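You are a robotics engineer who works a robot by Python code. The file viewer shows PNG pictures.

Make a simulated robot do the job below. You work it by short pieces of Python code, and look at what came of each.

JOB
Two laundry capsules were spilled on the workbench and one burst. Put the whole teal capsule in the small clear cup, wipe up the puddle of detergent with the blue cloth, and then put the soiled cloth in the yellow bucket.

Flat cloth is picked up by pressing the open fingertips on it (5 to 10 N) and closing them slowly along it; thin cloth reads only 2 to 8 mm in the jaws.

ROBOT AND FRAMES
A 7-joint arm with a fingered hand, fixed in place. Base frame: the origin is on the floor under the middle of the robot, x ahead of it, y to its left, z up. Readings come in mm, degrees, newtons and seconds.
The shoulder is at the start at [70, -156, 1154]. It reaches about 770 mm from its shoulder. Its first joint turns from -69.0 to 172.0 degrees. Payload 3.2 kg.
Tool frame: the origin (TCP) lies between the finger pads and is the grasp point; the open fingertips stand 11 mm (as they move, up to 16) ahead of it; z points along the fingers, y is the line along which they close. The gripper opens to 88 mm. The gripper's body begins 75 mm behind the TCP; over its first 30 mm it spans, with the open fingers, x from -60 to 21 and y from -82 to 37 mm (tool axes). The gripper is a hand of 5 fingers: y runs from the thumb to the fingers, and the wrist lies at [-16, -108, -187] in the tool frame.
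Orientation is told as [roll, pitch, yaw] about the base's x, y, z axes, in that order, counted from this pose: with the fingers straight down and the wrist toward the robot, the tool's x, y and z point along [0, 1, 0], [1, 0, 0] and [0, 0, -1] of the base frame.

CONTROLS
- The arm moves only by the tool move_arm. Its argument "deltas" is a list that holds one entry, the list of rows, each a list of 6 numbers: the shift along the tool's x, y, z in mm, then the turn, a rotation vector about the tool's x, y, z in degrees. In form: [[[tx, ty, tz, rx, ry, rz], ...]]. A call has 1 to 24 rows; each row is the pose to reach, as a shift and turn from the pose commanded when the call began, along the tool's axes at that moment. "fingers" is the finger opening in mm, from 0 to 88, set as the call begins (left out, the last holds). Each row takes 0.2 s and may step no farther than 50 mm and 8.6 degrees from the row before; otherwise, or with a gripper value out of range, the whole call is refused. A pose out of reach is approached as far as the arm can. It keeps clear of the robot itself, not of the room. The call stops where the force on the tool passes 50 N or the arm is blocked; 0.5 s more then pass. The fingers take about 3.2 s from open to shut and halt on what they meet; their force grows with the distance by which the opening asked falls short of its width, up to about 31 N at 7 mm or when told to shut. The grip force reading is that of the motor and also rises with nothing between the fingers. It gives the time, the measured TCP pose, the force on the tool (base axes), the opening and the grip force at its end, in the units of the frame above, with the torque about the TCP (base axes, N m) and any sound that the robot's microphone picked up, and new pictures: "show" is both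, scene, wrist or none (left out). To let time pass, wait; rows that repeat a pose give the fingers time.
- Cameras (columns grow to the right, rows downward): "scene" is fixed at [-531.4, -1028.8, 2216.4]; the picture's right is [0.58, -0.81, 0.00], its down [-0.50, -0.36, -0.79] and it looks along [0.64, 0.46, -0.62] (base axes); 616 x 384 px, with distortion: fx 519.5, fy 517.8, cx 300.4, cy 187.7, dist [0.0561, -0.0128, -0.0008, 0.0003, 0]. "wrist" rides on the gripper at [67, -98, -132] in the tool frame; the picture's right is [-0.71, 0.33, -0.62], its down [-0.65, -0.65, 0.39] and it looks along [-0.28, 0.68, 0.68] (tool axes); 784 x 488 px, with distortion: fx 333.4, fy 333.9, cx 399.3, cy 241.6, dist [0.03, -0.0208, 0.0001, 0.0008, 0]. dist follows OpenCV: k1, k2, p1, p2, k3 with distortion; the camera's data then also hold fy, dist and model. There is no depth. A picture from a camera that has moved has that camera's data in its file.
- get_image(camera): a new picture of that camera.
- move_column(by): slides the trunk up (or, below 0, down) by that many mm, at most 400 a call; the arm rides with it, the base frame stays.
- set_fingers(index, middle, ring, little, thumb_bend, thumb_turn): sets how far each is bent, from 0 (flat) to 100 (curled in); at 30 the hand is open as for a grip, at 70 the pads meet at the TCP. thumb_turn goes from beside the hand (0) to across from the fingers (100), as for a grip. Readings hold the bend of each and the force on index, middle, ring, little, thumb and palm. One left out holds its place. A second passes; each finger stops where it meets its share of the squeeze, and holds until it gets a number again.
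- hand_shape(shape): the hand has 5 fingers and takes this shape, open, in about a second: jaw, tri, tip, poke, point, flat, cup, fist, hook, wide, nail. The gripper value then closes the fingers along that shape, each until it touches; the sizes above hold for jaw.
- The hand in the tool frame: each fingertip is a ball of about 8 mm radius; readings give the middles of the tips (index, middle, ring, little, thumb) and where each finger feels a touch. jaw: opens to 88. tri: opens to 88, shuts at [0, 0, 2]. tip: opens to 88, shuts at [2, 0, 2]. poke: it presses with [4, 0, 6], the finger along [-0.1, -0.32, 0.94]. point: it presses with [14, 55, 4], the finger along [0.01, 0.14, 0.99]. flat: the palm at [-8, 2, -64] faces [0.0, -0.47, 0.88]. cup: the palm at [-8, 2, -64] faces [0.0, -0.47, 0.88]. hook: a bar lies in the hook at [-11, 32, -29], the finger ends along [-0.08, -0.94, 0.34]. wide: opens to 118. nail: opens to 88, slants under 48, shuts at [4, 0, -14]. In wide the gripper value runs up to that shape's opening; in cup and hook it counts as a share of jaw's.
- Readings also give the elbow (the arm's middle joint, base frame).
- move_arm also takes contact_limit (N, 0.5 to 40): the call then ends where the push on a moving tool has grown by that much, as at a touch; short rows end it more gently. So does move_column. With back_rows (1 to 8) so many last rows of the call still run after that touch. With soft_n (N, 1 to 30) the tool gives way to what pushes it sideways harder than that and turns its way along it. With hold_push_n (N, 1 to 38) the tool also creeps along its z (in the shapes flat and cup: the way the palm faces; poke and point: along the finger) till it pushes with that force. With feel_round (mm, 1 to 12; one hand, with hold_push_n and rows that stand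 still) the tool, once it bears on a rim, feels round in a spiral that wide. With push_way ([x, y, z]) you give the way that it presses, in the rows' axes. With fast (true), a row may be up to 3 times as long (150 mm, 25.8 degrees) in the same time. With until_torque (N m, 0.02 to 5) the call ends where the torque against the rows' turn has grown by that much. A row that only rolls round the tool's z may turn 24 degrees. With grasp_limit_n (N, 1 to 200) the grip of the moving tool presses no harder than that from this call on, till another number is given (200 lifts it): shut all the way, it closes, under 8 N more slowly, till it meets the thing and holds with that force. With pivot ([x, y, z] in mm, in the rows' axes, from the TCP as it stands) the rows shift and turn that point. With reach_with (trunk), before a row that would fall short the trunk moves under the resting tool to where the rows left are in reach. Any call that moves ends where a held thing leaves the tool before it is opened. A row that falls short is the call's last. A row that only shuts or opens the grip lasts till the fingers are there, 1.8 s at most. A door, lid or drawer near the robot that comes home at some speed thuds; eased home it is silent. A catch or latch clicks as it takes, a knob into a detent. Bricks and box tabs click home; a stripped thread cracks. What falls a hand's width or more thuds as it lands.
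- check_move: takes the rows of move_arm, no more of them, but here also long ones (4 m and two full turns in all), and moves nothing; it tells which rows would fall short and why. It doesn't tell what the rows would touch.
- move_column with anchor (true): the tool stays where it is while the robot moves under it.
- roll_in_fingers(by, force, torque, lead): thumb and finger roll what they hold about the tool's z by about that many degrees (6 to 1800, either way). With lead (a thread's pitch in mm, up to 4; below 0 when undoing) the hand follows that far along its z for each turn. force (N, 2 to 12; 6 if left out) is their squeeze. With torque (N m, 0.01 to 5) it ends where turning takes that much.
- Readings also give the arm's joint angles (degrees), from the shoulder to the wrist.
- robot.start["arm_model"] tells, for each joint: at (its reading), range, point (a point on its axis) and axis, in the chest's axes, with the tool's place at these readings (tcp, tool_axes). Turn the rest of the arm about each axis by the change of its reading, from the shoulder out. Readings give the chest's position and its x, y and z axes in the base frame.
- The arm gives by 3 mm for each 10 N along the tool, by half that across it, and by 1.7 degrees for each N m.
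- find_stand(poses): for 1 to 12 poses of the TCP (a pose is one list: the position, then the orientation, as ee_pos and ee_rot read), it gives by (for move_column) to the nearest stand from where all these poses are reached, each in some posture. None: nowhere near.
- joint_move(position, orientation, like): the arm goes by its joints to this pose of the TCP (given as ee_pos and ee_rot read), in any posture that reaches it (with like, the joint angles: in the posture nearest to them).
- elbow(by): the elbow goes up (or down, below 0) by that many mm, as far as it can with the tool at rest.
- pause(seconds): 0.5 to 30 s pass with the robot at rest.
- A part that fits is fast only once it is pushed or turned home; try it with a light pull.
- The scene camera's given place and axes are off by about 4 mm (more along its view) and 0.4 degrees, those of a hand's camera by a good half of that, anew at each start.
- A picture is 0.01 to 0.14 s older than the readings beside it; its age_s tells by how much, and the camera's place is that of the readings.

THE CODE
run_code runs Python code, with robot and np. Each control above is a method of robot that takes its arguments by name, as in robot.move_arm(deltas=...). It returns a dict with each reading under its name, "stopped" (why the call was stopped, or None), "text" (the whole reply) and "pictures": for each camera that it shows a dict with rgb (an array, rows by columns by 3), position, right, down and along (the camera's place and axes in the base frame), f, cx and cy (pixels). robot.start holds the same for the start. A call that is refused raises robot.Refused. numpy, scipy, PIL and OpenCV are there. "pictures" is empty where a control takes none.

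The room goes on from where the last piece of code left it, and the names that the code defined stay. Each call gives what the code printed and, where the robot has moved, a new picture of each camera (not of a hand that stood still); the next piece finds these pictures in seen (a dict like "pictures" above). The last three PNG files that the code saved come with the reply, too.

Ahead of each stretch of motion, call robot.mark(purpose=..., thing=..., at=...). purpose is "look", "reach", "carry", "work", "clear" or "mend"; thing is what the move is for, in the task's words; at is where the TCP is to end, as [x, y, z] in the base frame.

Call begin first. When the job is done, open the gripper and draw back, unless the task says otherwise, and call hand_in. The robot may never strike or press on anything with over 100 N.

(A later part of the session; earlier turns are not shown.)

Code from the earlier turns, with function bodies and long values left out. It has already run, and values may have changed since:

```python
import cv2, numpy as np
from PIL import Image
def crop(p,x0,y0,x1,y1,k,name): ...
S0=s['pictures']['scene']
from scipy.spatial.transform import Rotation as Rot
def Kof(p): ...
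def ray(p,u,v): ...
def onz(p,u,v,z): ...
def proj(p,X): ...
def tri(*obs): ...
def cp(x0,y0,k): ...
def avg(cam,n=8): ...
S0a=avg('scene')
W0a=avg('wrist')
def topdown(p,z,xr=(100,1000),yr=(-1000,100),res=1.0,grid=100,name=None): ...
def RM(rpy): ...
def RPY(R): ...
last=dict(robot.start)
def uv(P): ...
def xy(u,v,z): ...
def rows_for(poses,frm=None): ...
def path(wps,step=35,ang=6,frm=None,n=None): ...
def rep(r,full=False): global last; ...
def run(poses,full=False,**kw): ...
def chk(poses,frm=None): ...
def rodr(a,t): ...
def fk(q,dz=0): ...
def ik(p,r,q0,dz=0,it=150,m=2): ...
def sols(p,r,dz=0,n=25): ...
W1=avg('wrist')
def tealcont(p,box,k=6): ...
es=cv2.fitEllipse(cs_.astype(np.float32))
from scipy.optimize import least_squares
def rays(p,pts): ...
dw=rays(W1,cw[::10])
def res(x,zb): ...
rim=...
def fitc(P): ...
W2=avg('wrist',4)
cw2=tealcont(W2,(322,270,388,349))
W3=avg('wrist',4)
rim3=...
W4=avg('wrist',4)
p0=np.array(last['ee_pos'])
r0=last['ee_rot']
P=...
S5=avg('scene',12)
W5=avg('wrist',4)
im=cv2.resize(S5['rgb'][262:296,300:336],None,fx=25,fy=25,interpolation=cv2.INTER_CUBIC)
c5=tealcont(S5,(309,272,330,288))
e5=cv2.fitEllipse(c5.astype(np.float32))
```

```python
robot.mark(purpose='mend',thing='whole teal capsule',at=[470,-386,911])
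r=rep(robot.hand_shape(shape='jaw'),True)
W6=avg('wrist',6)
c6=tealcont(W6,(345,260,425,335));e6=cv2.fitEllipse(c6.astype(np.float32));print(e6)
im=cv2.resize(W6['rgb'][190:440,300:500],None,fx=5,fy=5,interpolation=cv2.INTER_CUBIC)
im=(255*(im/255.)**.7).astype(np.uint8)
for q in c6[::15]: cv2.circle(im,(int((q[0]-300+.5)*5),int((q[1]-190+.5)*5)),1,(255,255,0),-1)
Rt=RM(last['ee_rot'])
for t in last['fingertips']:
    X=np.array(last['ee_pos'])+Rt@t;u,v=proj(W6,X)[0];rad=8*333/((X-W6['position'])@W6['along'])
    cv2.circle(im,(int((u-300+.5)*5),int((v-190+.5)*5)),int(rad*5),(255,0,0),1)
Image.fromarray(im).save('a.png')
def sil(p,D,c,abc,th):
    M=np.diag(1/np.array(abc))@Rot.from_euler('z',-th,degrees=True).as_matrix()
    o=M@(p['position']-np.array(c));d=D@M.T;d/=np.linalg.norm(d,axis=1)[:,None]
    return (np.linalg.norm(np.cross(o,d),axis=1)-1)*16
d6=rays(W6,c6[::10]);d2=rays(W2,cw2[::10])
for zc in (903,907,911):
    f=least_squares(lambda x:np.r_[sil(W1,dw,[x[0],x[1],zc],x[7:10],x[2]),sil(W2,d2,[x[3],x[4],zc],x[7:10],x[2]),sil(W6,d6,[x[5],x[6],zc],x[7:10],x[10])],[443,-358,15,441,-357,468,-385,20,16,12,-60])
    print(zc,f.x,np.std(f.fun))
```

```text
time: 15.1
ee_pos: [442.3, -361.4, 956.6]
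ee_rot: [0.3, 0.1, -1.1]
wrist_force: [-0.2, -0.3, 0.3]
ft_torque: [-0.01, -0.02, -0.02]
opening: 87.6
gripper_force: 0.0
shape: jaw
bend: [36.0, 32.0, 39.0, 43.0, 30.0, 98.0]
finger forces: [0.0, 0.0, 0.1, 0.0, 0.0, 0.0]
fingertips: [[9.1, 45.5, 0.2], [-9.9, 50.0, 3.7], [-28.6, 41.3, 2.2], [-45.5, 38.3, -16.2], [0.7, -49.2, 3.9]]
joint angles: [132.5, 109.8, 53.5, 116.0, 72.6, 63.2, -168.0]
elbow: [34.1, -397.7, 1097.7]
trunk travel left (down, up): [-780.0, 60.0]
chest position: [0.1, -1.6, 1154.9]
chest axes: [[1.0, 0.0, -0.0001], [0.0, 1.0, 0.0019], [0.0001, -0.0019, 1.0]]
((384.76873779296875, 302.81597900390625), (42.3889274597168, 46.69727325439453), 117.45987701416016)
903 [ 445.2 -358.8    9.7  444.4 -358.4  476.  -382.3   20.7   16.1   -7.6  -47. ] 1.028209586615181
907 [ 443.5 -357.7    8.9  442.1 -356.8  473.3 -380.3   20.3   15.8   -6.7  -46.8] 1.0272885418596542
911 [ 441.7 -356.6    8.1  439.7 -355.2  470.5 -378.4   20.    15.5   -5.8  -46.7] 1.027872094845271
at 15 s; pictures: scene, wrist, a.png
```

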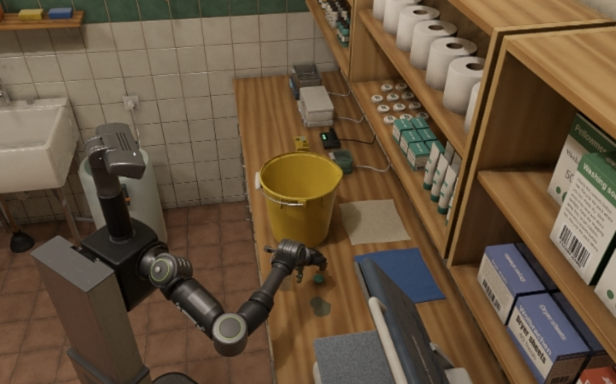

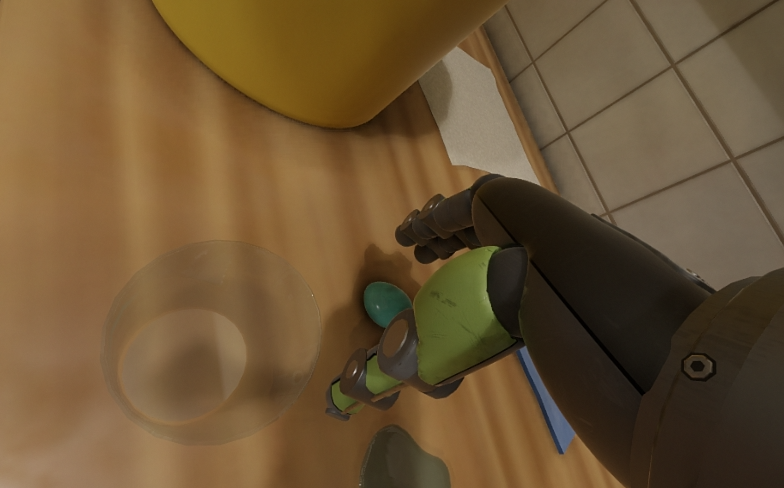

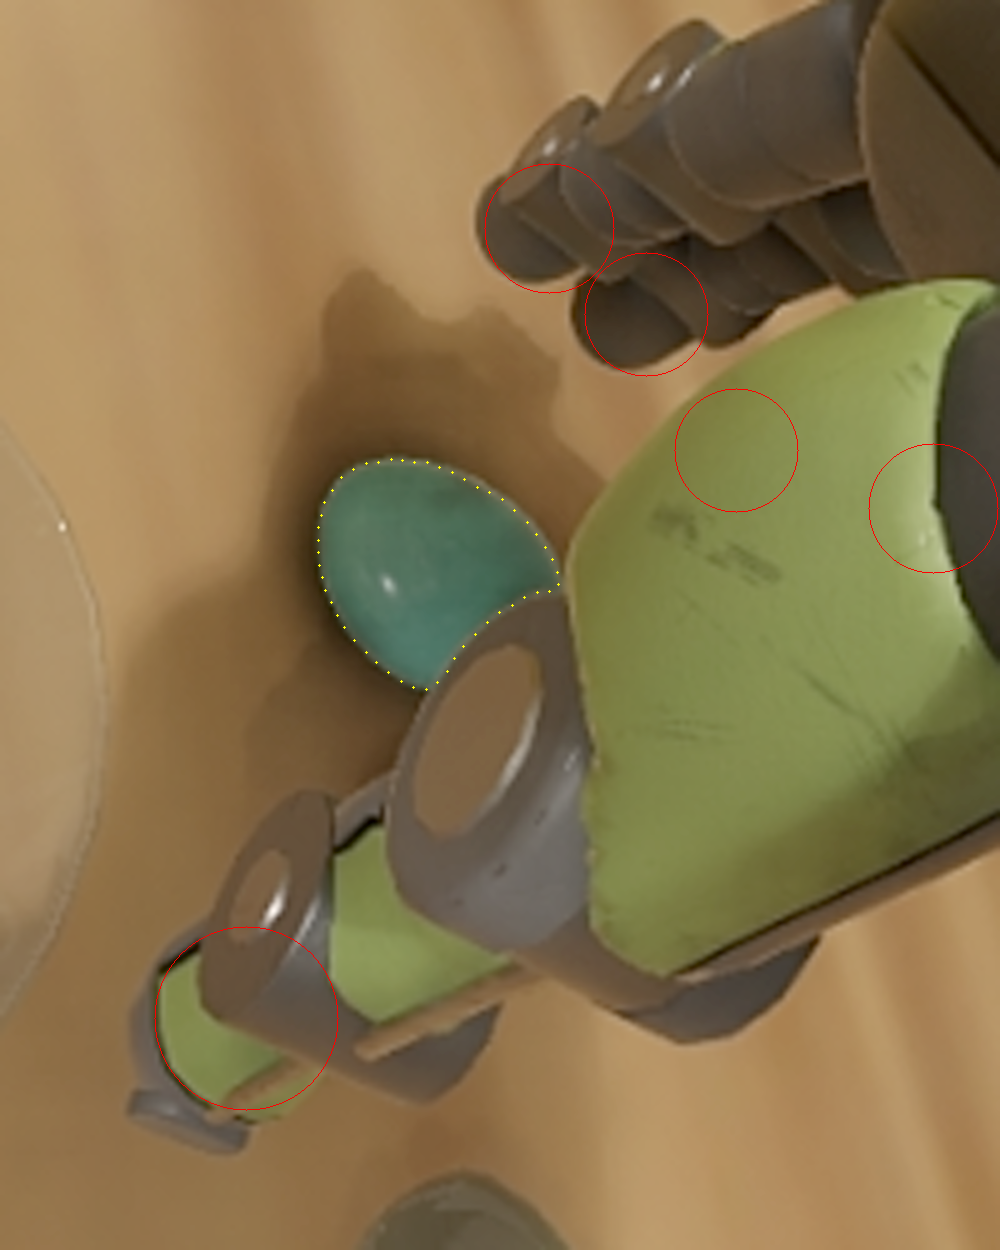

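```python
q5=(c6-[300,190]+.5)*5
keep=((q5[:,0]-418)*(-(565-690))+(q5[:,1]-690)*(556-418))<-2500
keep|= (q5[:,0]<412)|(q5[:,1]<560)
d6=rays(W6,c6[keep][::8])
for zc in (903,907,911):
    f=least_squares(lambda x:np.r_[sil(W1,dw,[x[0],x[1],zc],x[7:10],x[2]),sil(W2,d2,[x[3],x[4],zc],x[7:10],x[2]),sil(W6,d6,[x[5],x[6],zc],x[7:10],x[10])],[443,-358,15,441,-357,468,-385,20,16,12,-60],loss='soft_l1',f_scale=.2)
    print(zc,f.x,np.std(f.fun))
# bench plane height by photometric match of wrist views
def hp(im):
    g_=im.astype(np.float32);r_=np.log(g_[...,0]+5)-np.log(g_[...,2]+5);return cv2.GaussianBlur(r_,(0,0),2)-cv2.GaussianBlur(r_,(0,0),15)
def pud(p,z):
    i=topdown(p,z,xr=(380,430),yr=(-470,-400),res=.25,grid=0).astype(np.float32)
    m=((i[...,0]-i[...,1])/(i[...,0]+i[...,1]+1)<.11)&(i.sum(2)>30)
    return 430-.25*np.where(m[:,120:145].mean(1)>.5)[0][0],-400-.25*np.where(m[140:165].mean(0)>.5)[0][0]
for z in (888,892,896,900): print(z,[tuple(map(float,pud(p,z))) for p in (S0a,W0a,W1,W2,W3,W4,W6)])
topdown(W6,907,xr=(330,530),yr=(-460,-240),res=.2,grid=10,name='a.png');
```

```text
903 [ 445.3 -358.7   13.   444.3 -358.3  475.1 -385.3   20.9   16.1   10.1  -83. ] 0.30164178909098455
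907 [ 443.5 -357.7   12.1  442.  -356.8  472.4 -383.2   20.5   15.9    9.2  -81.4] 0.30333833278258915
911 [ 441.7 -356.6   11.   439.7 -355.2  469.7 -381.2   20.1   15.7    8.2  -79.4] 0.3102443751514451
888 [(412.5, -414.75), (414.75, -416.25), (414.5, -418.0), (413.5, -419.25), (430.0, -419.0), (414.25, -421.25), (413.75, -419.0)]
892 [(409.0, -416.75), (414.0, -414.0), (413.5, -416.0), (412.5, -416.5), (430.0, -415.75), (413.75, -418.0), (412.75, -416.5)]
896 [(405.0, -418.75), (413.5, -411.75), (412.5, -414.0), (411.25, -413.5), (430.0, -412.5), (412.25, -414.5), (411.5, -414.0)]
900 [(401.75, -421.5), (412.75, -409.5), (411.25, -412.0), (410.0, -410.75), (409.5, -409.25), (410.75, -411.25), (410.25, -411.5)]
at 15 s; pictures: a.png
```

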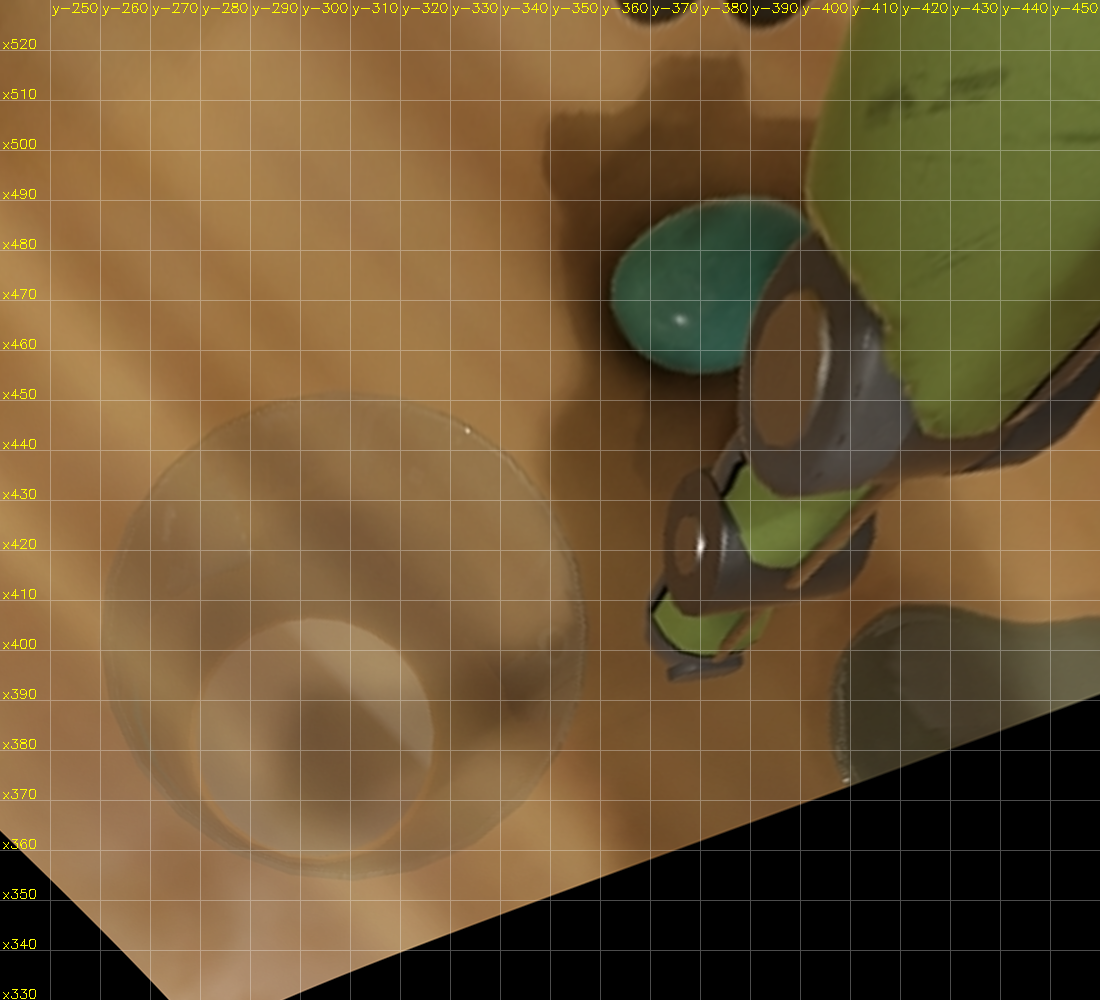

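```python
P=path([([466,-380,946],[0,0,-.7]),([474,-386,926],[0,0,-.3])],step=11)
chk(P)
r=run(P,fingers=48)
W7=avg('wrist',2)
W7=avg('wrist',3)
def handview(W,name='a.png',box=(310,200,490,410),k=5,gam=.65,extra=[]):
    x0,y0,x1,y1=box
    im=cv2.resize(W['rgb'][y0:y1,x0:x1],None,fx=k,fy=k,interpolation=cv2.INTER_CUBIC)
    im=(255*(im/255.)**gam).astype(np.uint8);Rt=RM(last['ee_rot'])
    for t in last['fingertips']:
        X=np.array(last['ee_pos'])+Rt@t;u,v=proj(W,X)[0];rad=8*333/((X-W['position'])@W['along'])
        cv2.circle(im,(int((u-x0+.5)*k),int((v-y0+.5)*k)),int(rad*k),(255,0,0),1)
    for q in extra: cv2.circle(im,(int((q[0]-x0+.5)*k),int((q[1]-y0+.5)*k)),1,(255,255,0),-1)
    Image.fromarray(im).save(name)
def capfit(W,box=(330,250,440,360),zs=(901,904,907),x0=(474,-385,-80)):
    x_0,y_0,x1,y1=box;k=6
    im=cv2.resize(W['rgb'][y_0:y1,x_0:x1].astype(np.float32),None,fx=k,fy=k,interpolation=cv2.INTER_CUBIC)
    m=((im[...,1]>im[...,0]+3)&(im[...,2]>.75*im[...,0])).astype(np.uint8);m=cv2.morphologyEx(m,cv2.MORPH_OPEN,np.ones((15,15)))
    cs=(max(cv2.findContours(m,cv2.RETR_EXTERNAL,cv2.CHAIN_APPROX_NONE)[0],key=cv2.contourArea)[:,0]+.5)/k-.5+[x_0,y_0]
    cs=cs[::8];D=rays(W,cs)
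    for z in zs:
        f=least_squares(lambda x:sil(W,D,[x[0],x[1],z],np.array([20.8,16,10])*(1070-z)/(1070-904),x[2]),x0,loss='cauchy',f_scale=1.5)
        f=least_squares(lambda x:sil(W,D,[x[0],x[1],z],np.array([20.8,16,10])*(1070-z)/(1070-904),x[2]),f.x,loss='cauchy',f_scale=.3)
        print(z,f.x,'tool',RM(last['ee_rot']).T@(np.r_[f.x[:2],z]-last['ee_pos']),'inl',(abs(f.fun)<.6).mean().round(2))
    return cs[abs(f.fun)<.6]
handview(W7,extra=capfit(W7));print(last['fingertips'])
```

```text
every row is in reach
fingertips at the last pose, as now bent (base frame): [[520.0, -377.0, 926.0], [524.0, -396.0, 922.0], [516.0, -415.0, 925.0], [512.0, -431.0, 943.0], [425.0, -386.0, 922.0]]
{'stopped': None, 'time': 17.2, 'ee_pos': [474.3, -384.6, 925.7], 'ee_rot': [-0.2, 0.0, -0.2], 'wrist_force': [0.1, -0.6, 0.2], 'opening': 44.5, 'gripper_force': 0.2, 'finger forces': [0.0, 0.1, 0.0, 0.0, 0.0, 0.0], 'joint angles': [131.9, 100.9, 45.9, 104.2, 77.2, 52.4, -171.9], 'elbow': [62.3, -405.9, 1121.7]} []
901 [ 477.6 -385.3  -81.8] tool [-0.6  3.3 24.7] inl 0.72
904 [ 475.7 -384.1  -82.1] tool [ 0.6  1.4 21.7] inl 0.73
907 [ 473.8 -382.8  -82.4] tool [ 1.9 -0.5 18.7] inl 0.72
[[8.8, 28.2, 2.9], [-9.7, 30.7, 2.9], [-27.9, 32.5, 1.5], [-43.6, 30.1, -13.2], [0.3, -31.7, 3.5]]
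at 17 s; pictures: scene, wrist, a.png
```

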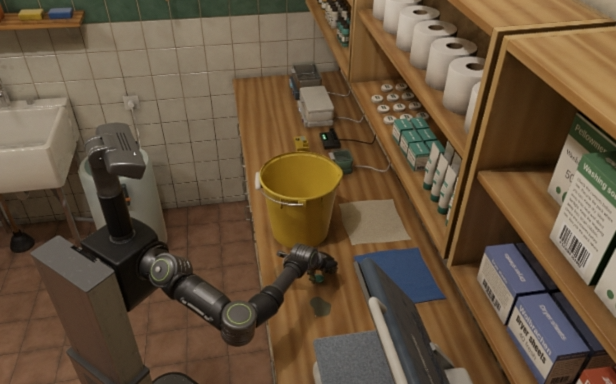

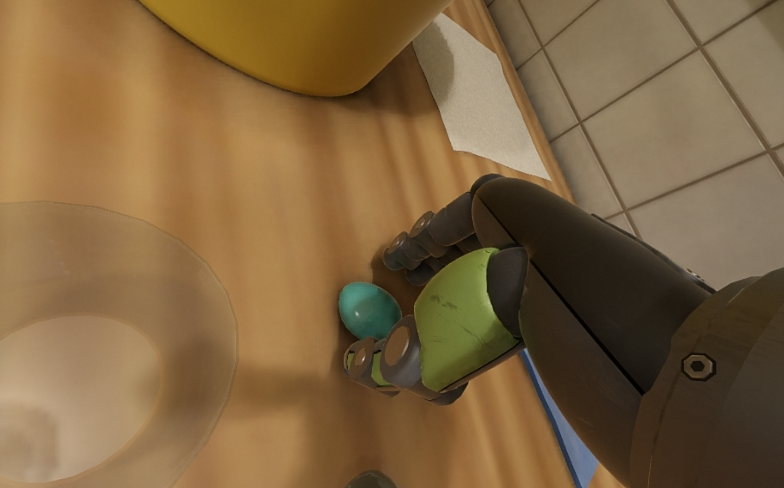

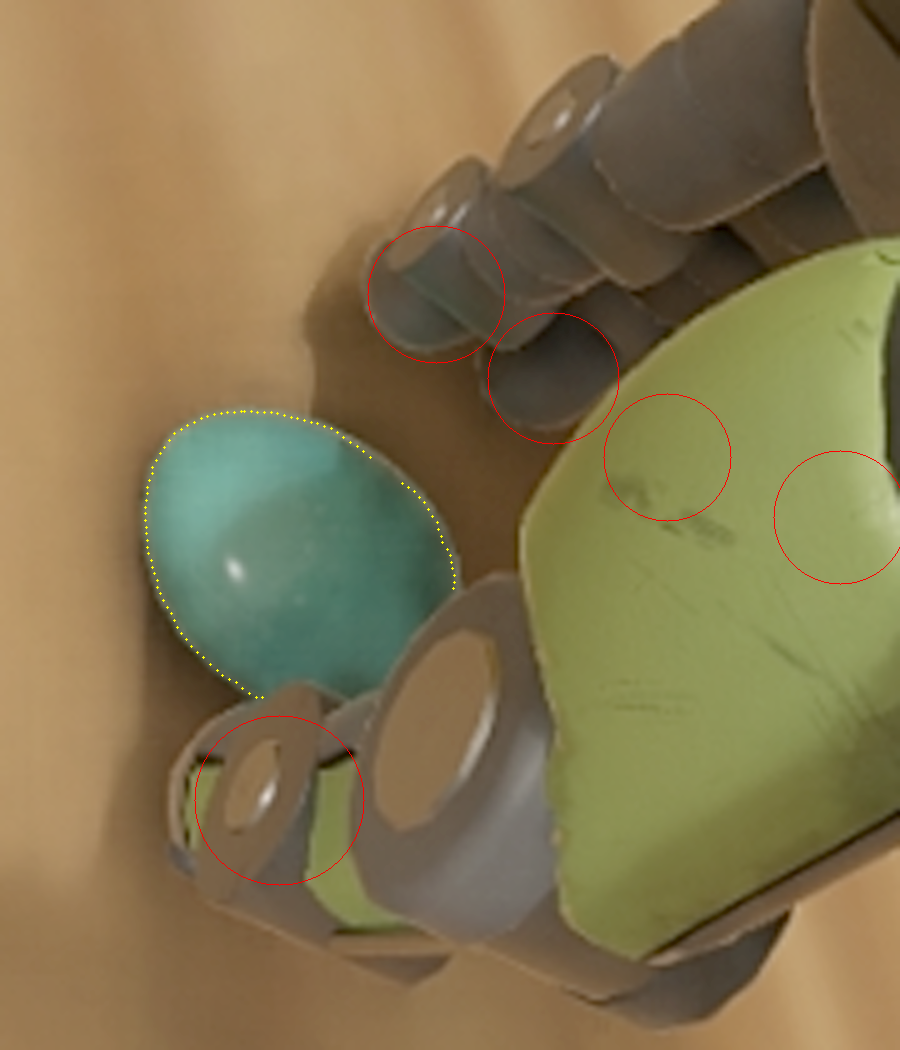

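```python
P=[([475.3,-384.6,z],[-0.1,0,-0.8]) for z in (922,918,915,913,911.5,910,908.5,907,905.5,904,902.5,901)]
r=run(P,True,contact_limit=4)
W8=avg('wrist',3)
handview(W8,extra=capfit(W8))
```

```text
time: 19.3
ee_pos: [474.3, -384.2, 913.0]
ee_rot: [0.0, 0.1, -0.8]
wrist_force: [-1.2, 0.2, -0.8]
ft_torque: [0.02, 0.0, 0.02]
opening: 45.5
gripper_force: 0.0
shape: jaw
bend: [51.0, 48.0, 48.0, 50.0, 47.0, 100.0]
finger forces: [0.0, 0.2, 0.0, 0.0, 0.1, 0.0]
fingertips: [[8.8, 28.2, 2.9], [-9.7, 31.5, 2.7], [-27.9, 32.5, 1.5], [-43.6, 30.1, -13.2], [0.5, -32.3, 2.6]]
joint angles: [131.0, 100.3, 44.2, 103.8, 76.2, 49.9, -170.4]
elbow: [62.0, -405.3, 1125.7]
joints allow a turn about the tool's z of: [170.0, 0.0]
trunk travel left (down, up): [-780.0, 60.0]
chest position: [0.2, -1.5, 1154.8]
chest axes: [[1.0, 0.0, -0.0002], [0.0, 1.0, 0.0018], [0.0002, -0.0018, 1.0]]
stopped in row 8: the force on the tool changed by as much as was asked; the commanded pose now lies on the row's line, as far along as the tool got
901 [ 477.9 -386.6  -83.8] tool [-2.4  3.6 12. ] inl 0.74
904 [ 475.8 -385.2  -83.8] tool [-1.   1.6  9. ] inl 0.75
907 [ 473.8 -383.8  -83.9] tool [ 0.4 -0.5  6. ] inl 0.75
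at 19 s; pictures: scene, wrist, a.png
```

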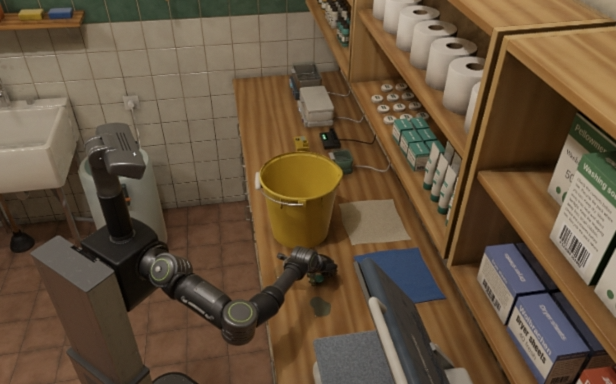

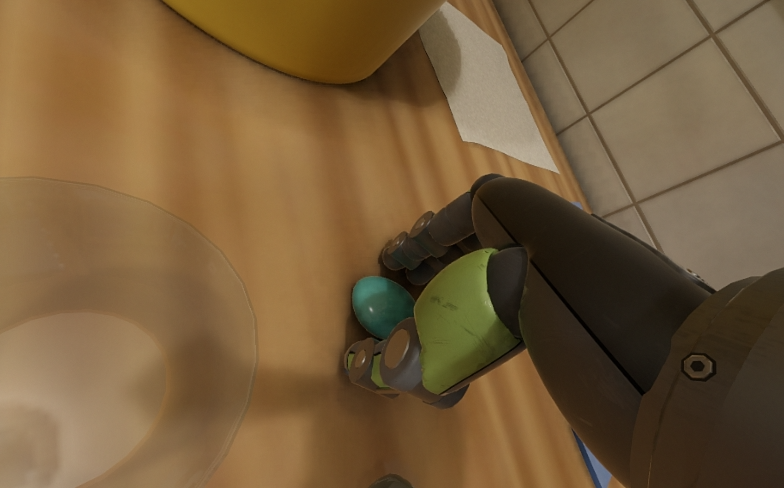

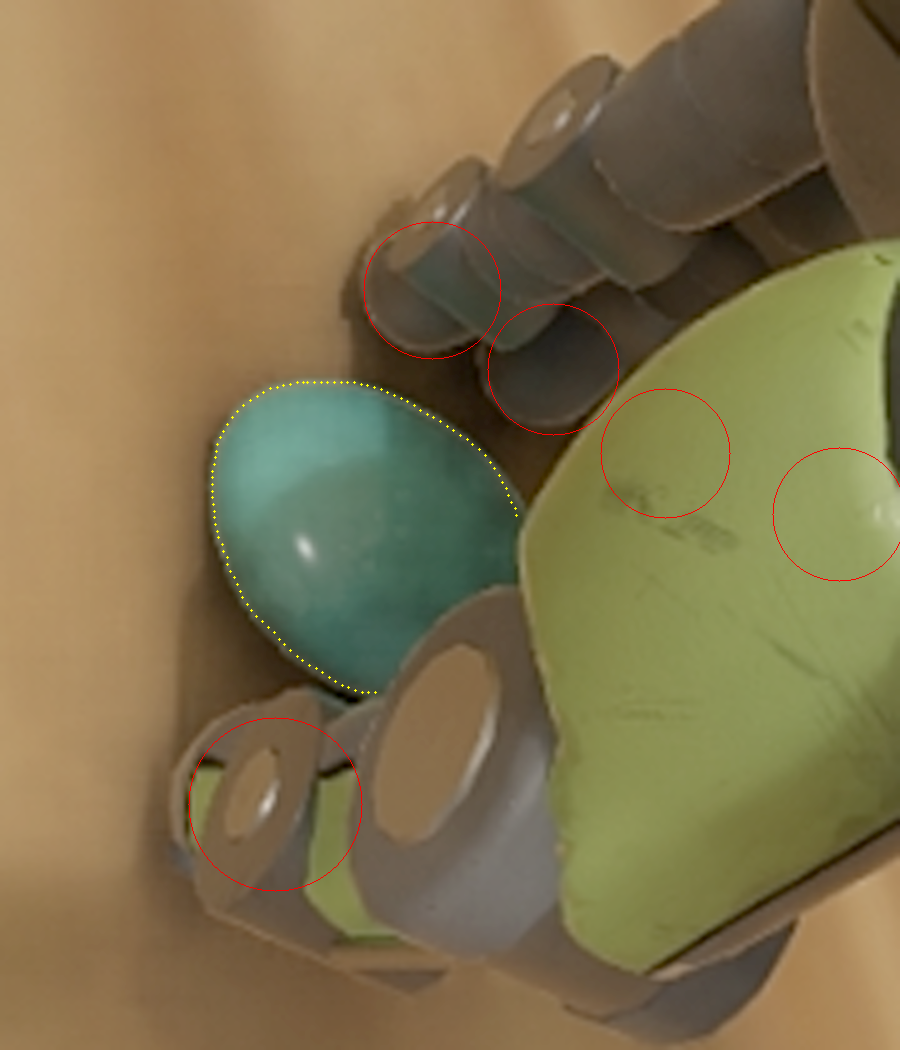

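```python
r=rep(robot.move_arm(deltas=[[[0,0,1.2,0,0,0]]*8],fingers=25,grasp_limit_n=5),True)
W9=avg('wrist',3)
handview(W9,extra=capfit(W9,zs=(907,910)))
```

```text
time: 21.0
ee_pos: [476.1, -384.3, 912.5]
ee_rot: [-0.1, -0.2, -0.7]
wrist_force: [0.6, 0.3, 3.2]
mean force: [-0.02, 0.34, 3.44]
ft_torque: [-0.05, 0.01, -0.01]
opening: 28.9
gripper_force: 4.9
shape: jaw
bend: [61.0, 57.0, 63.0, 65.0, 56.0, 100.0]
finger forces: [3.4, 1.6, 0.0, 0.0, 5.0, 0.1]
fingertips: [[8.7, 19.0, 3.3], [-10.0, 21.8, 3.9], [-27.8, 15.6, 0.9], [-44.4, 16.1, -12.0], [0.1, -24.6, 1.5]]
touch: [[7.0, 14.2, 4.5], [-14.6, 21.8, 11.9], -, -, [0.2, -20.3, 6.8]]
joint angles: [131.0, 100.4, 44.1, 103.7, 76.3, 49.6, -170.6]
elbow: [62.0, -405.3, 1125.7]
joints allow a turn about the tool's z of: [170.0, 0.0]
trunk travel left (down, up): [-780.0, 60.0]
chest position: [-0.1, -1.3, 1154.9]
chest axes: [[1.0, 0.0, 0.0001], [0.0, 1.0, 0.0016], [-0.0001, -0.0016, 1.0]]
907 [ 474.5 -384.3  -79.3] tool [-0.  -1.6  5.5] inl 0.51
910 [ 472.4 -382.9  -80. ] tool [ 1.3 -3.7  2.5] inl 0.51
at 21 s; pictures: scene, wrist, a.png
```

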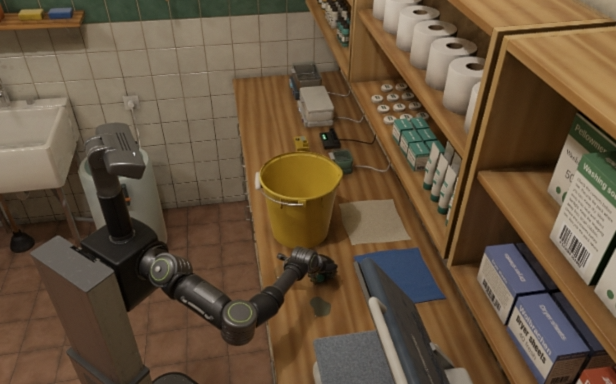

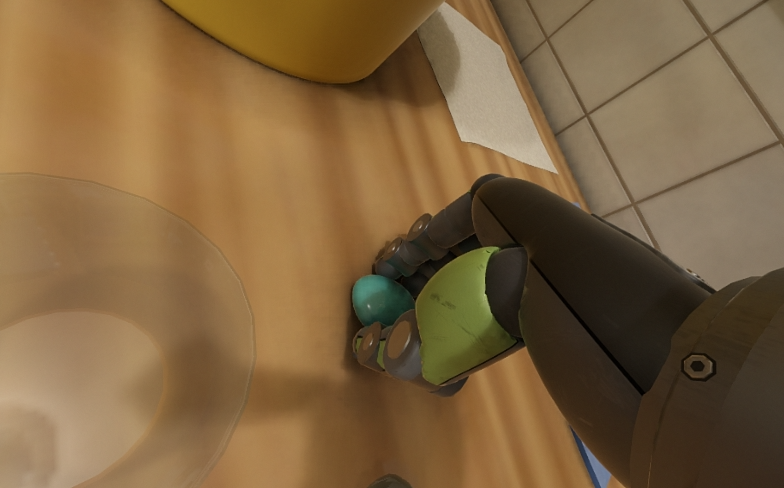

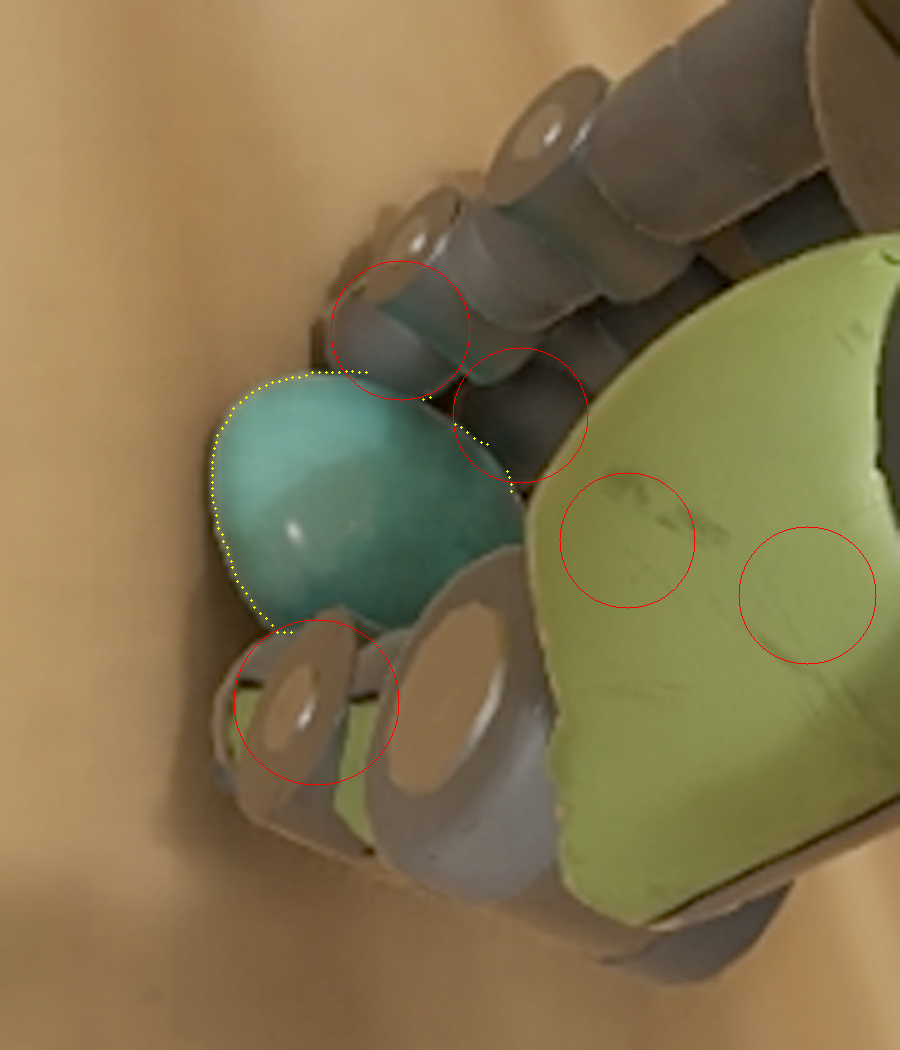

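```python
robot.mark(purpose='carry',thing='whole teal capsule',at=[387,-305,982])
p0=np.array(last['ee_pos']);r0=last['ee_rot']
P=[(p0+[0,0,dz],r0) for dz in (1.5,3,5,8,13,20)]
r=run(P,True)
W10=avg('wrist',3)
z=last['ee_pos'][2]
handview(W10,extra=capfit(W10,zs=(z-5,z-2)))
```

```text
time: 22.7
ee_pos: [474.4, -386.1, 932.4]
ee_rot: [0.0, -0.1, -0.7]
wrist_force: [-0.8, 0.2, -0.5]
ft_torque: [-0.01, 0.01, 0.0]
opening: 25.2
gripper_force: 1.5
shape: jaw
bend: [60.0, 57.0, 64.0, 65.0, 59.0, 100.0]
finger forces: [2.2, 0.2, 0.0, 0.1, 2.2, 0.0]
fingertips: [[9.0, 17.5, 3.0], [-10.0, 21.8, 3.9], [-28.4, 14.3, 1.1], [-44.4, 16.1, -12.0], [-0.2, -24.4, 2.7]]
touch: [[8.2, 13.4, 6.0], -, -, -, [-0.6, -18.1, 3.4]]
joint angles: [132.2, 101.0, 46.7, 104.5, 77.0, 53.5, -171.1]
elbow: [64.5, -404.2, 1124.2]
joints allow a turn about the tool's z of: [170.0, 0.0]
trunk travel left (down, up): [-780.0, 60.0]
chest position: [0.2, -1.7, 1154.9]
chest axes: [[1.0, 0.0, -0.0002], [0.0, 1.0, 0.002], [0.0002, -0.002, 1.0]]
927.4 [ 473.8 -378.8  -54.4] tool [ 7.3 -0.7  5. ] inl 0.51
930.4 [ 471.8 -377.4  -54.6] tool [ 8.6 -2.8  2. ] inl 0.51
at 23 s; pictures: scene, wrist, a.png
```

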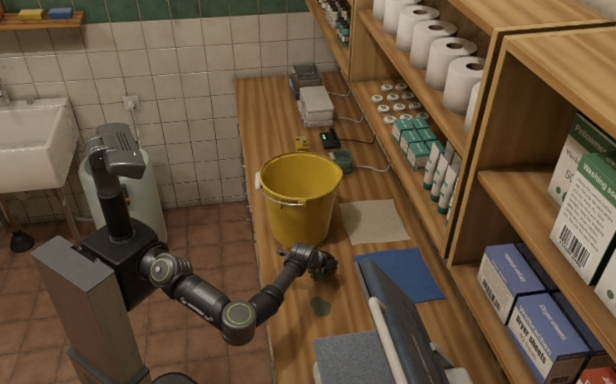

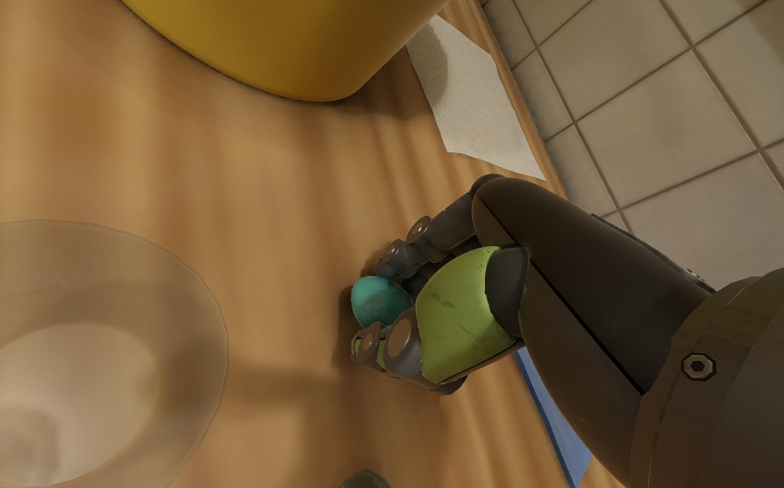

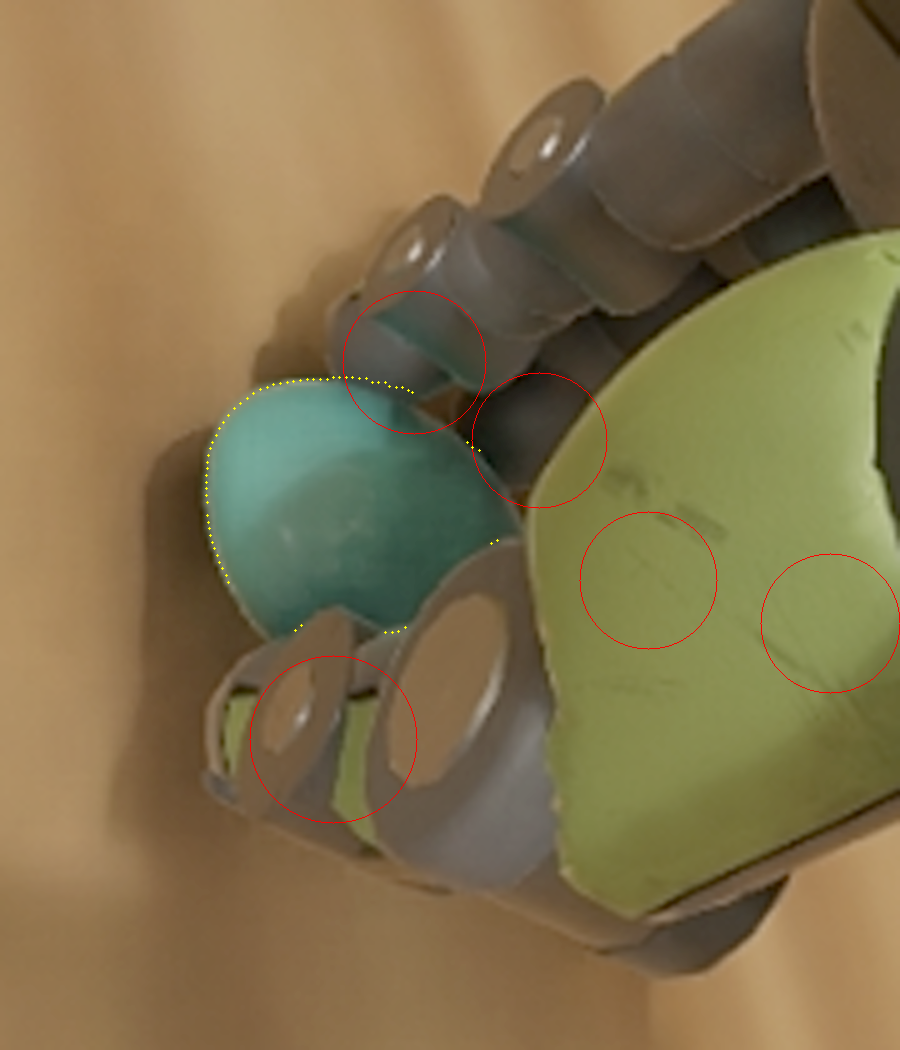

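```python
Wa=avg('wrist',4)
r=rep(robot.pause(seconds=0.6),True)
Wb=avg('wrist',4)
def cen(W):
    im=W['rgb'][260:340,340:425].astype(float);w=np.clip((im[...,1]-im[...,0]+5)/20,0,1)*(im[...,2]>.75*im[...,0]);yy,xx=np.mgrid[260:340,340:425]
    return round(w.sum(),1),round((w*xx).sum()/w.sum(),2),round((w*yy).sum()/w.sum(),2)
print(cen(W9),cen(W10),cen(Wa),cen(Wb))
z=last['ee_pos'][2]
handview(Wb,extra=capfit(Wb,zs=(z-5,z-2)))
```

```text
time: 23.3
ee_pos: [474.4, -386.1, 932.2]
ee_rot: [0.0, 0.0, -0.7]
wrist_force: [-0.2, 0.0, -0.4]
mean force: [0.36, -0.01, 0.05]
ft_torque: [-0.01, -0.01, 0.0]
opening: 26.1
gripper_force: 2.6
shape: jaw
bend: [60.0, 56.0, 64.0, 65.0, 57.0, 100.0]
finger forces: [2.3, 0.0, 0.0, 0.0, 2.4, 0.1]
fingertips: [[9.0, 17.5, 3.0], [-10.2, 23.1, 4.1], [-28.4, 14.3, 1.1], [-44.4, 16.1, -12.0], [-0.2, -24.4, 2.7]]
touch: [[7.1, 13.0, 4.9], -, -, -, [-1.3, -18.5, 3.9]]
joint angles: [132.2, 101.0, 46.7, 104.5, 77.0, 53.5, -171.1]
elbow: [64.5, -404.2, 1124.2]
trunk travel left (down, up): [-780.0, 60.0]
chest position: [0.3, -1.7, 1154.9]
chest axes: [[1.0, 0.0, -0.0002], [0.0, 1.0, 0.002], [0.0002, -0.002, 1.0]]
(np.float64(2487.6), np.float64(381.05), np.float64(297.48)) (np.float64(2398.4), np.float64(379.01), np.float64(298.46)) (np.float64(2415.0), np.float64(379.15), np.float64(298.4)) (np.float64(2314.8), np.float64(378.62), np.float64(298.21))
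927.2 [ 475.2 -377.8  -32.2] tool [8.3 0.7 5. ] inl 0.31
930.2 [ 473.1 -376.4  -32. ] tool [ 9.7 -1.5  2. ] inl 0.31
at 23 s; pictures: scene, wrist, a.png
```

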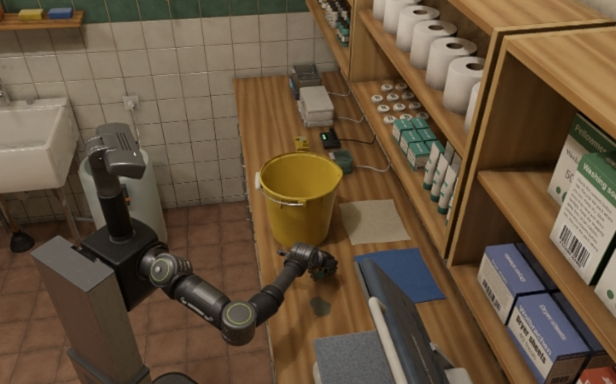

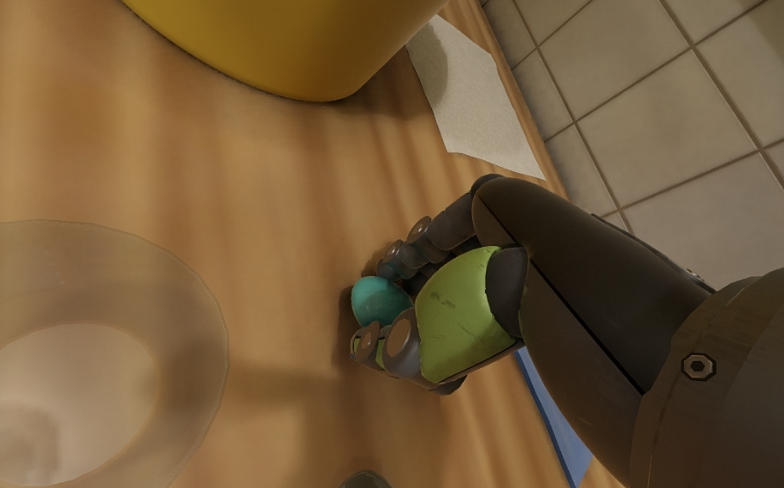

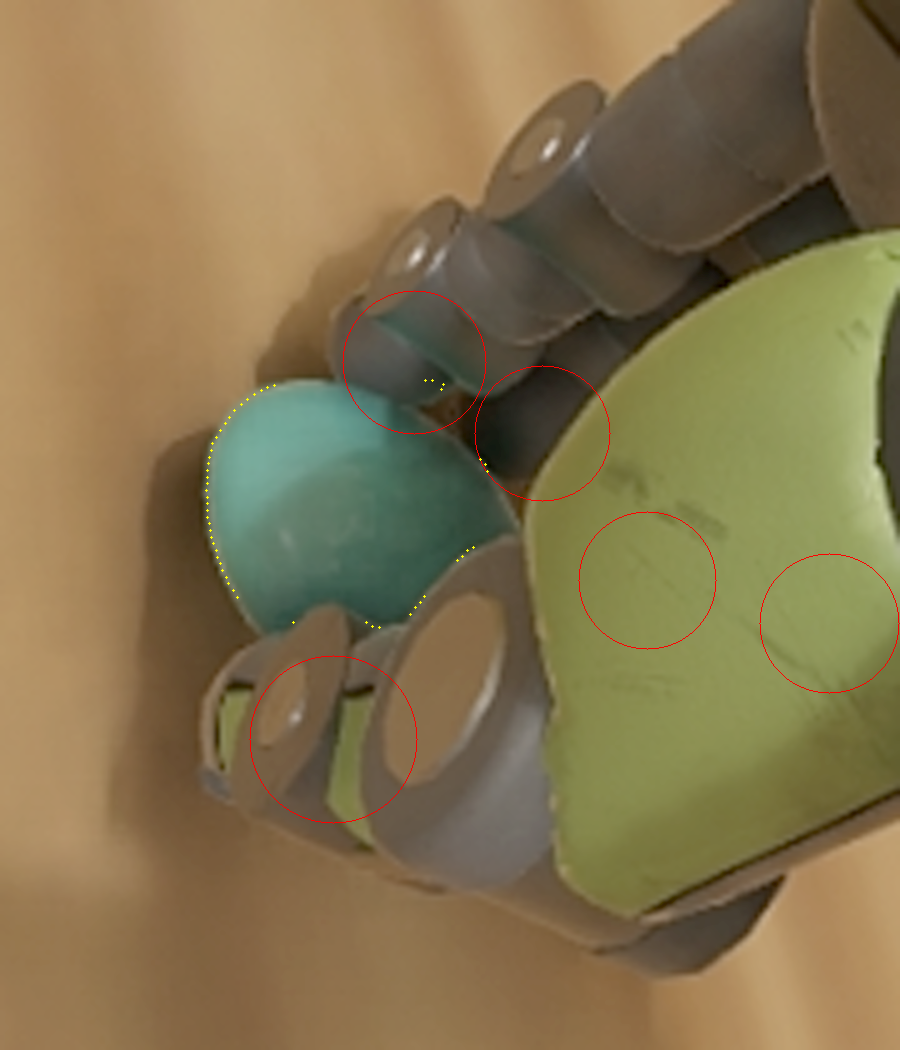

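```python
P=path([([464,-377,972],[0,0,-1.5]),([440,-355,997],[0,0,-2]),([405,-324,997],[0,0,-2]),([388,-309,992],[0,0,-2])],step=22)
print(len(P));chk(P)
r=run(P,True)
W11=avg('wrist',2);S11=avg('scene',2)
handview(W11,box=(250,190,490,430),k=4)
crop(S11,240,215,340,315,10,'b.png')
```

```text
9
every row is in reach
fingertips at the last pose, as now bent (base frame): [[407.0, -300.0, 987.0], [411.0, -319.0, 986.0], [402.0, -337.0, 989.0], [404.0, -353.0, 1002.0], [364.0, -307.0, 987.0]]
time: 25.7
ee_pos: [388.2, -308.3, 991.4]
ee_rot: [0.0, -0.3, -2.3]
wrist_force: [-0.3, 0.1, 0.5]
ft_torque: [-0.01, -0.02, -0.05]
opening: 28.6
gripper_force: 3.4
shape: jaw
bend: [62.0, 58.0, 65.0, 67.0, 56.0, 100.0]
finger forces: [3.2, 0.7, 0.1, 0.0, 3.8, 0.1]
fingertips: [[8.8, 18.4, 2.1], [-9.3, 21.6, 2.8], [-28.0, 12.5, 1.2], [-44.0, 15.3, -12.2], [-0.4, -24.2, 1.5]]
touch: [[7.4, 12.5, 5.1], [-6.8, 15.9, 3.5], -, -, [-0.9, -17.8, 4.8]]
joint angles: [132.4, 120.8, 61.7, 135.5, 69.2, 76.0, -160.0]
elbow: [1.3, -384.1, 1075.0]
joints allow a turn about the tool's z of: [340.0, -10.0]
trunk travel left (down, up): [-780.0, 60.0]
chest position: [-0.2, -1.5, 1154.9]
chest axes: [[1.0, 0.0, 0.0001], [0.0, 1.0, 0.0018], [-0.0001, -0.0018, 1.0]]
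at 26 s; pictures: scene, wrist, a.png, b.png
```

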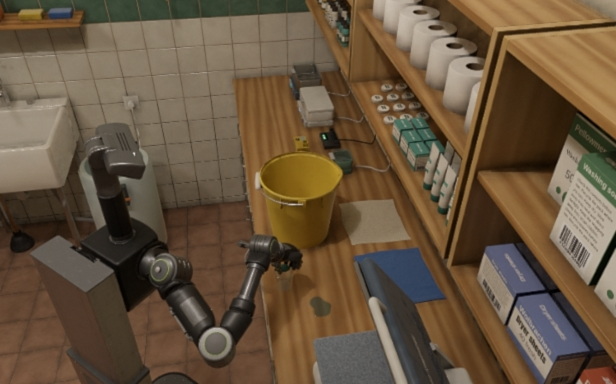

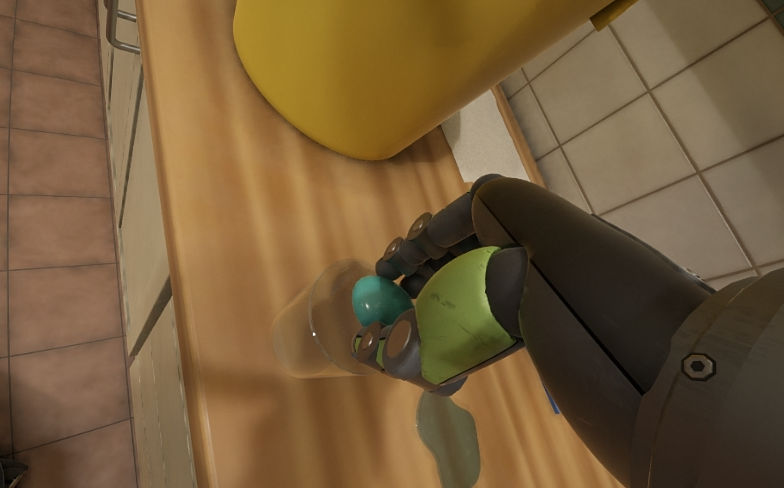

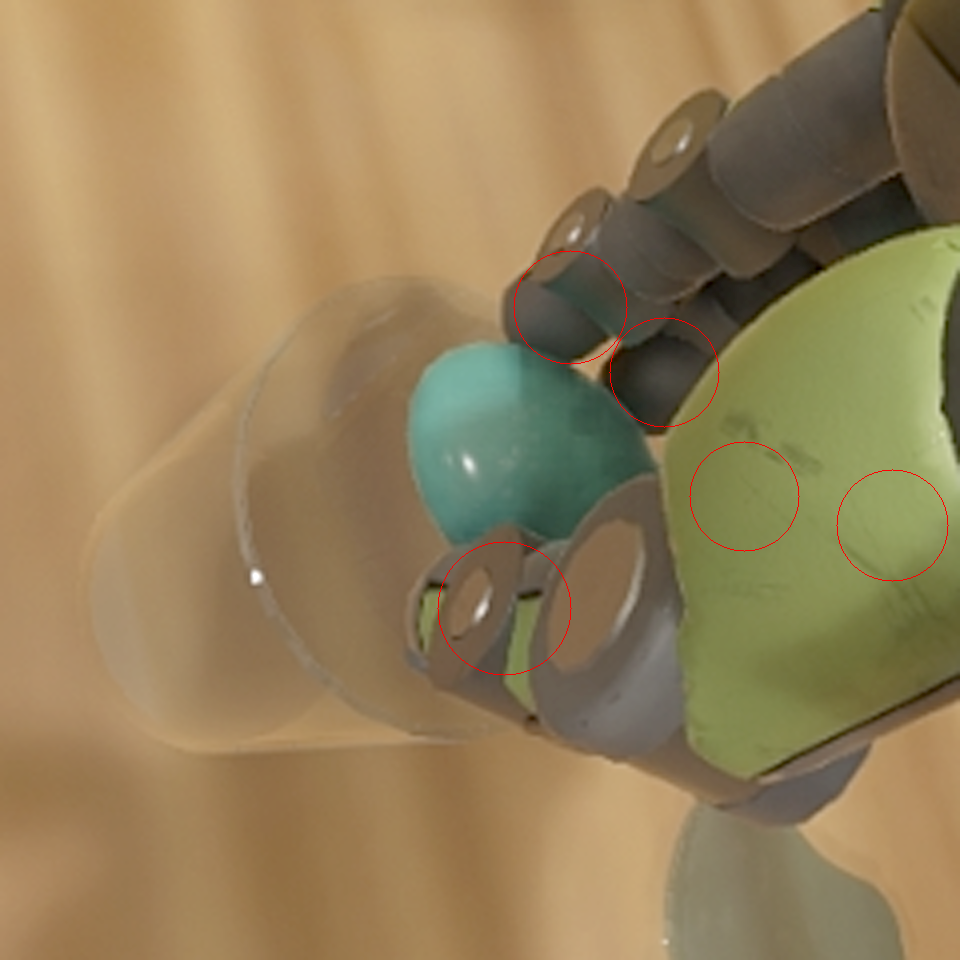

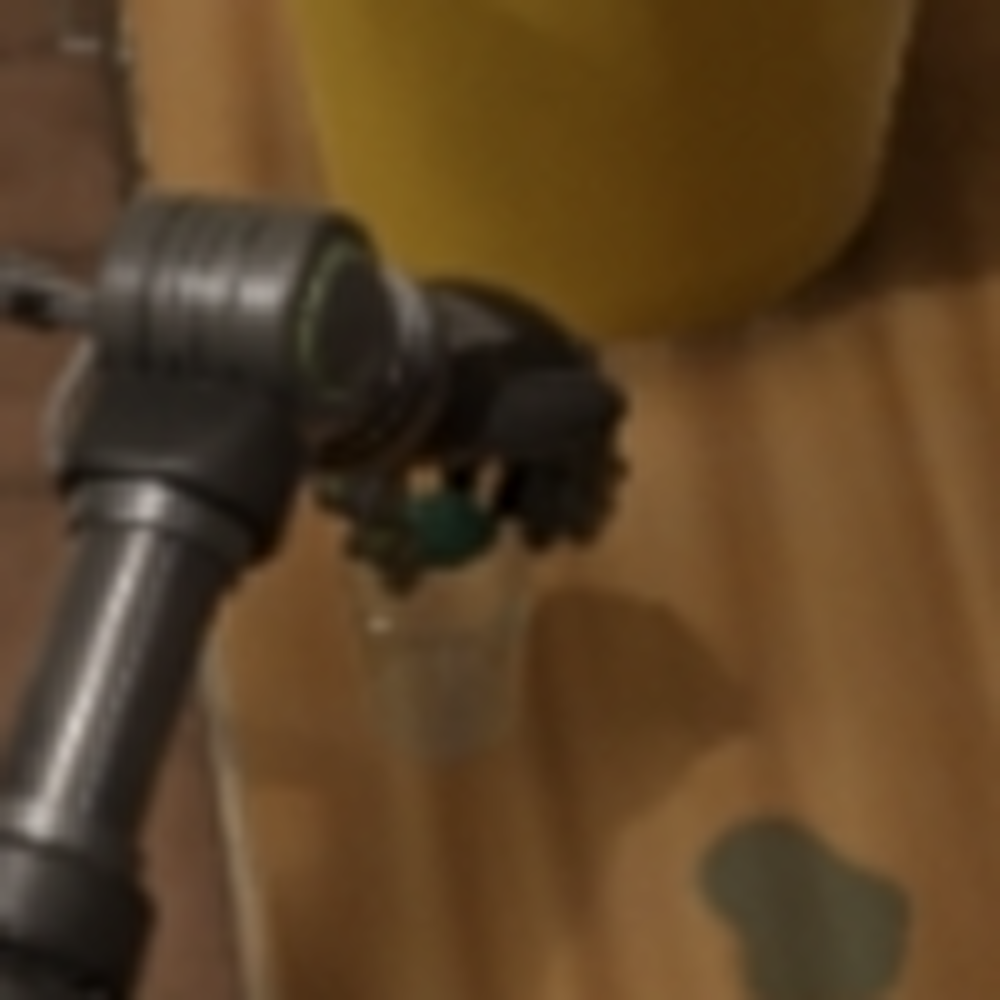

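```python
h11=cp(250,190,4)
rim11=[h11(*q) for q in [(490,303),(400,277),(335,290),(270,355),(240,440),(236,510),(254,580),(300,660),(370,720),(450,741)]]
for z in (958,962,966,970):
    print(z,fitc(np.array([onz(W11,*q,z) for q in rim11])),fitc(np.array([onz(W1,*q,z) for q in rim])),fitc(np.array([onz(W3,*q,z) for q in rim3])))
for z in (983,986,989):print(onz(W11,*h11(535,470),z))
```

```text
958 [ 390.9 -308.8   34.1] [ 387.3 -304.    34.3] [ 388.3 -303.3   37.1]
962 [ 388.5 -307.1   33.2] [ 386.3 -303.8   33.5] [ 386.2 -302.7   35.4]
966 [ 386.2 -305.4   32.4] [ 385.3 -303.6   32.7] [ 384.2 -302.1   33.7]
970 [ 383.8 -303.7   31.6] [ 384.4 -303.4   31.9] [ 382.2 -301.5   32. ]
[ 386.5 -308.   983. ]
[ 384.5 -306.5  986. ]
[ 382.5 -305.   989. ]
at 26 s; pictures: none, as the robot has not moved
```

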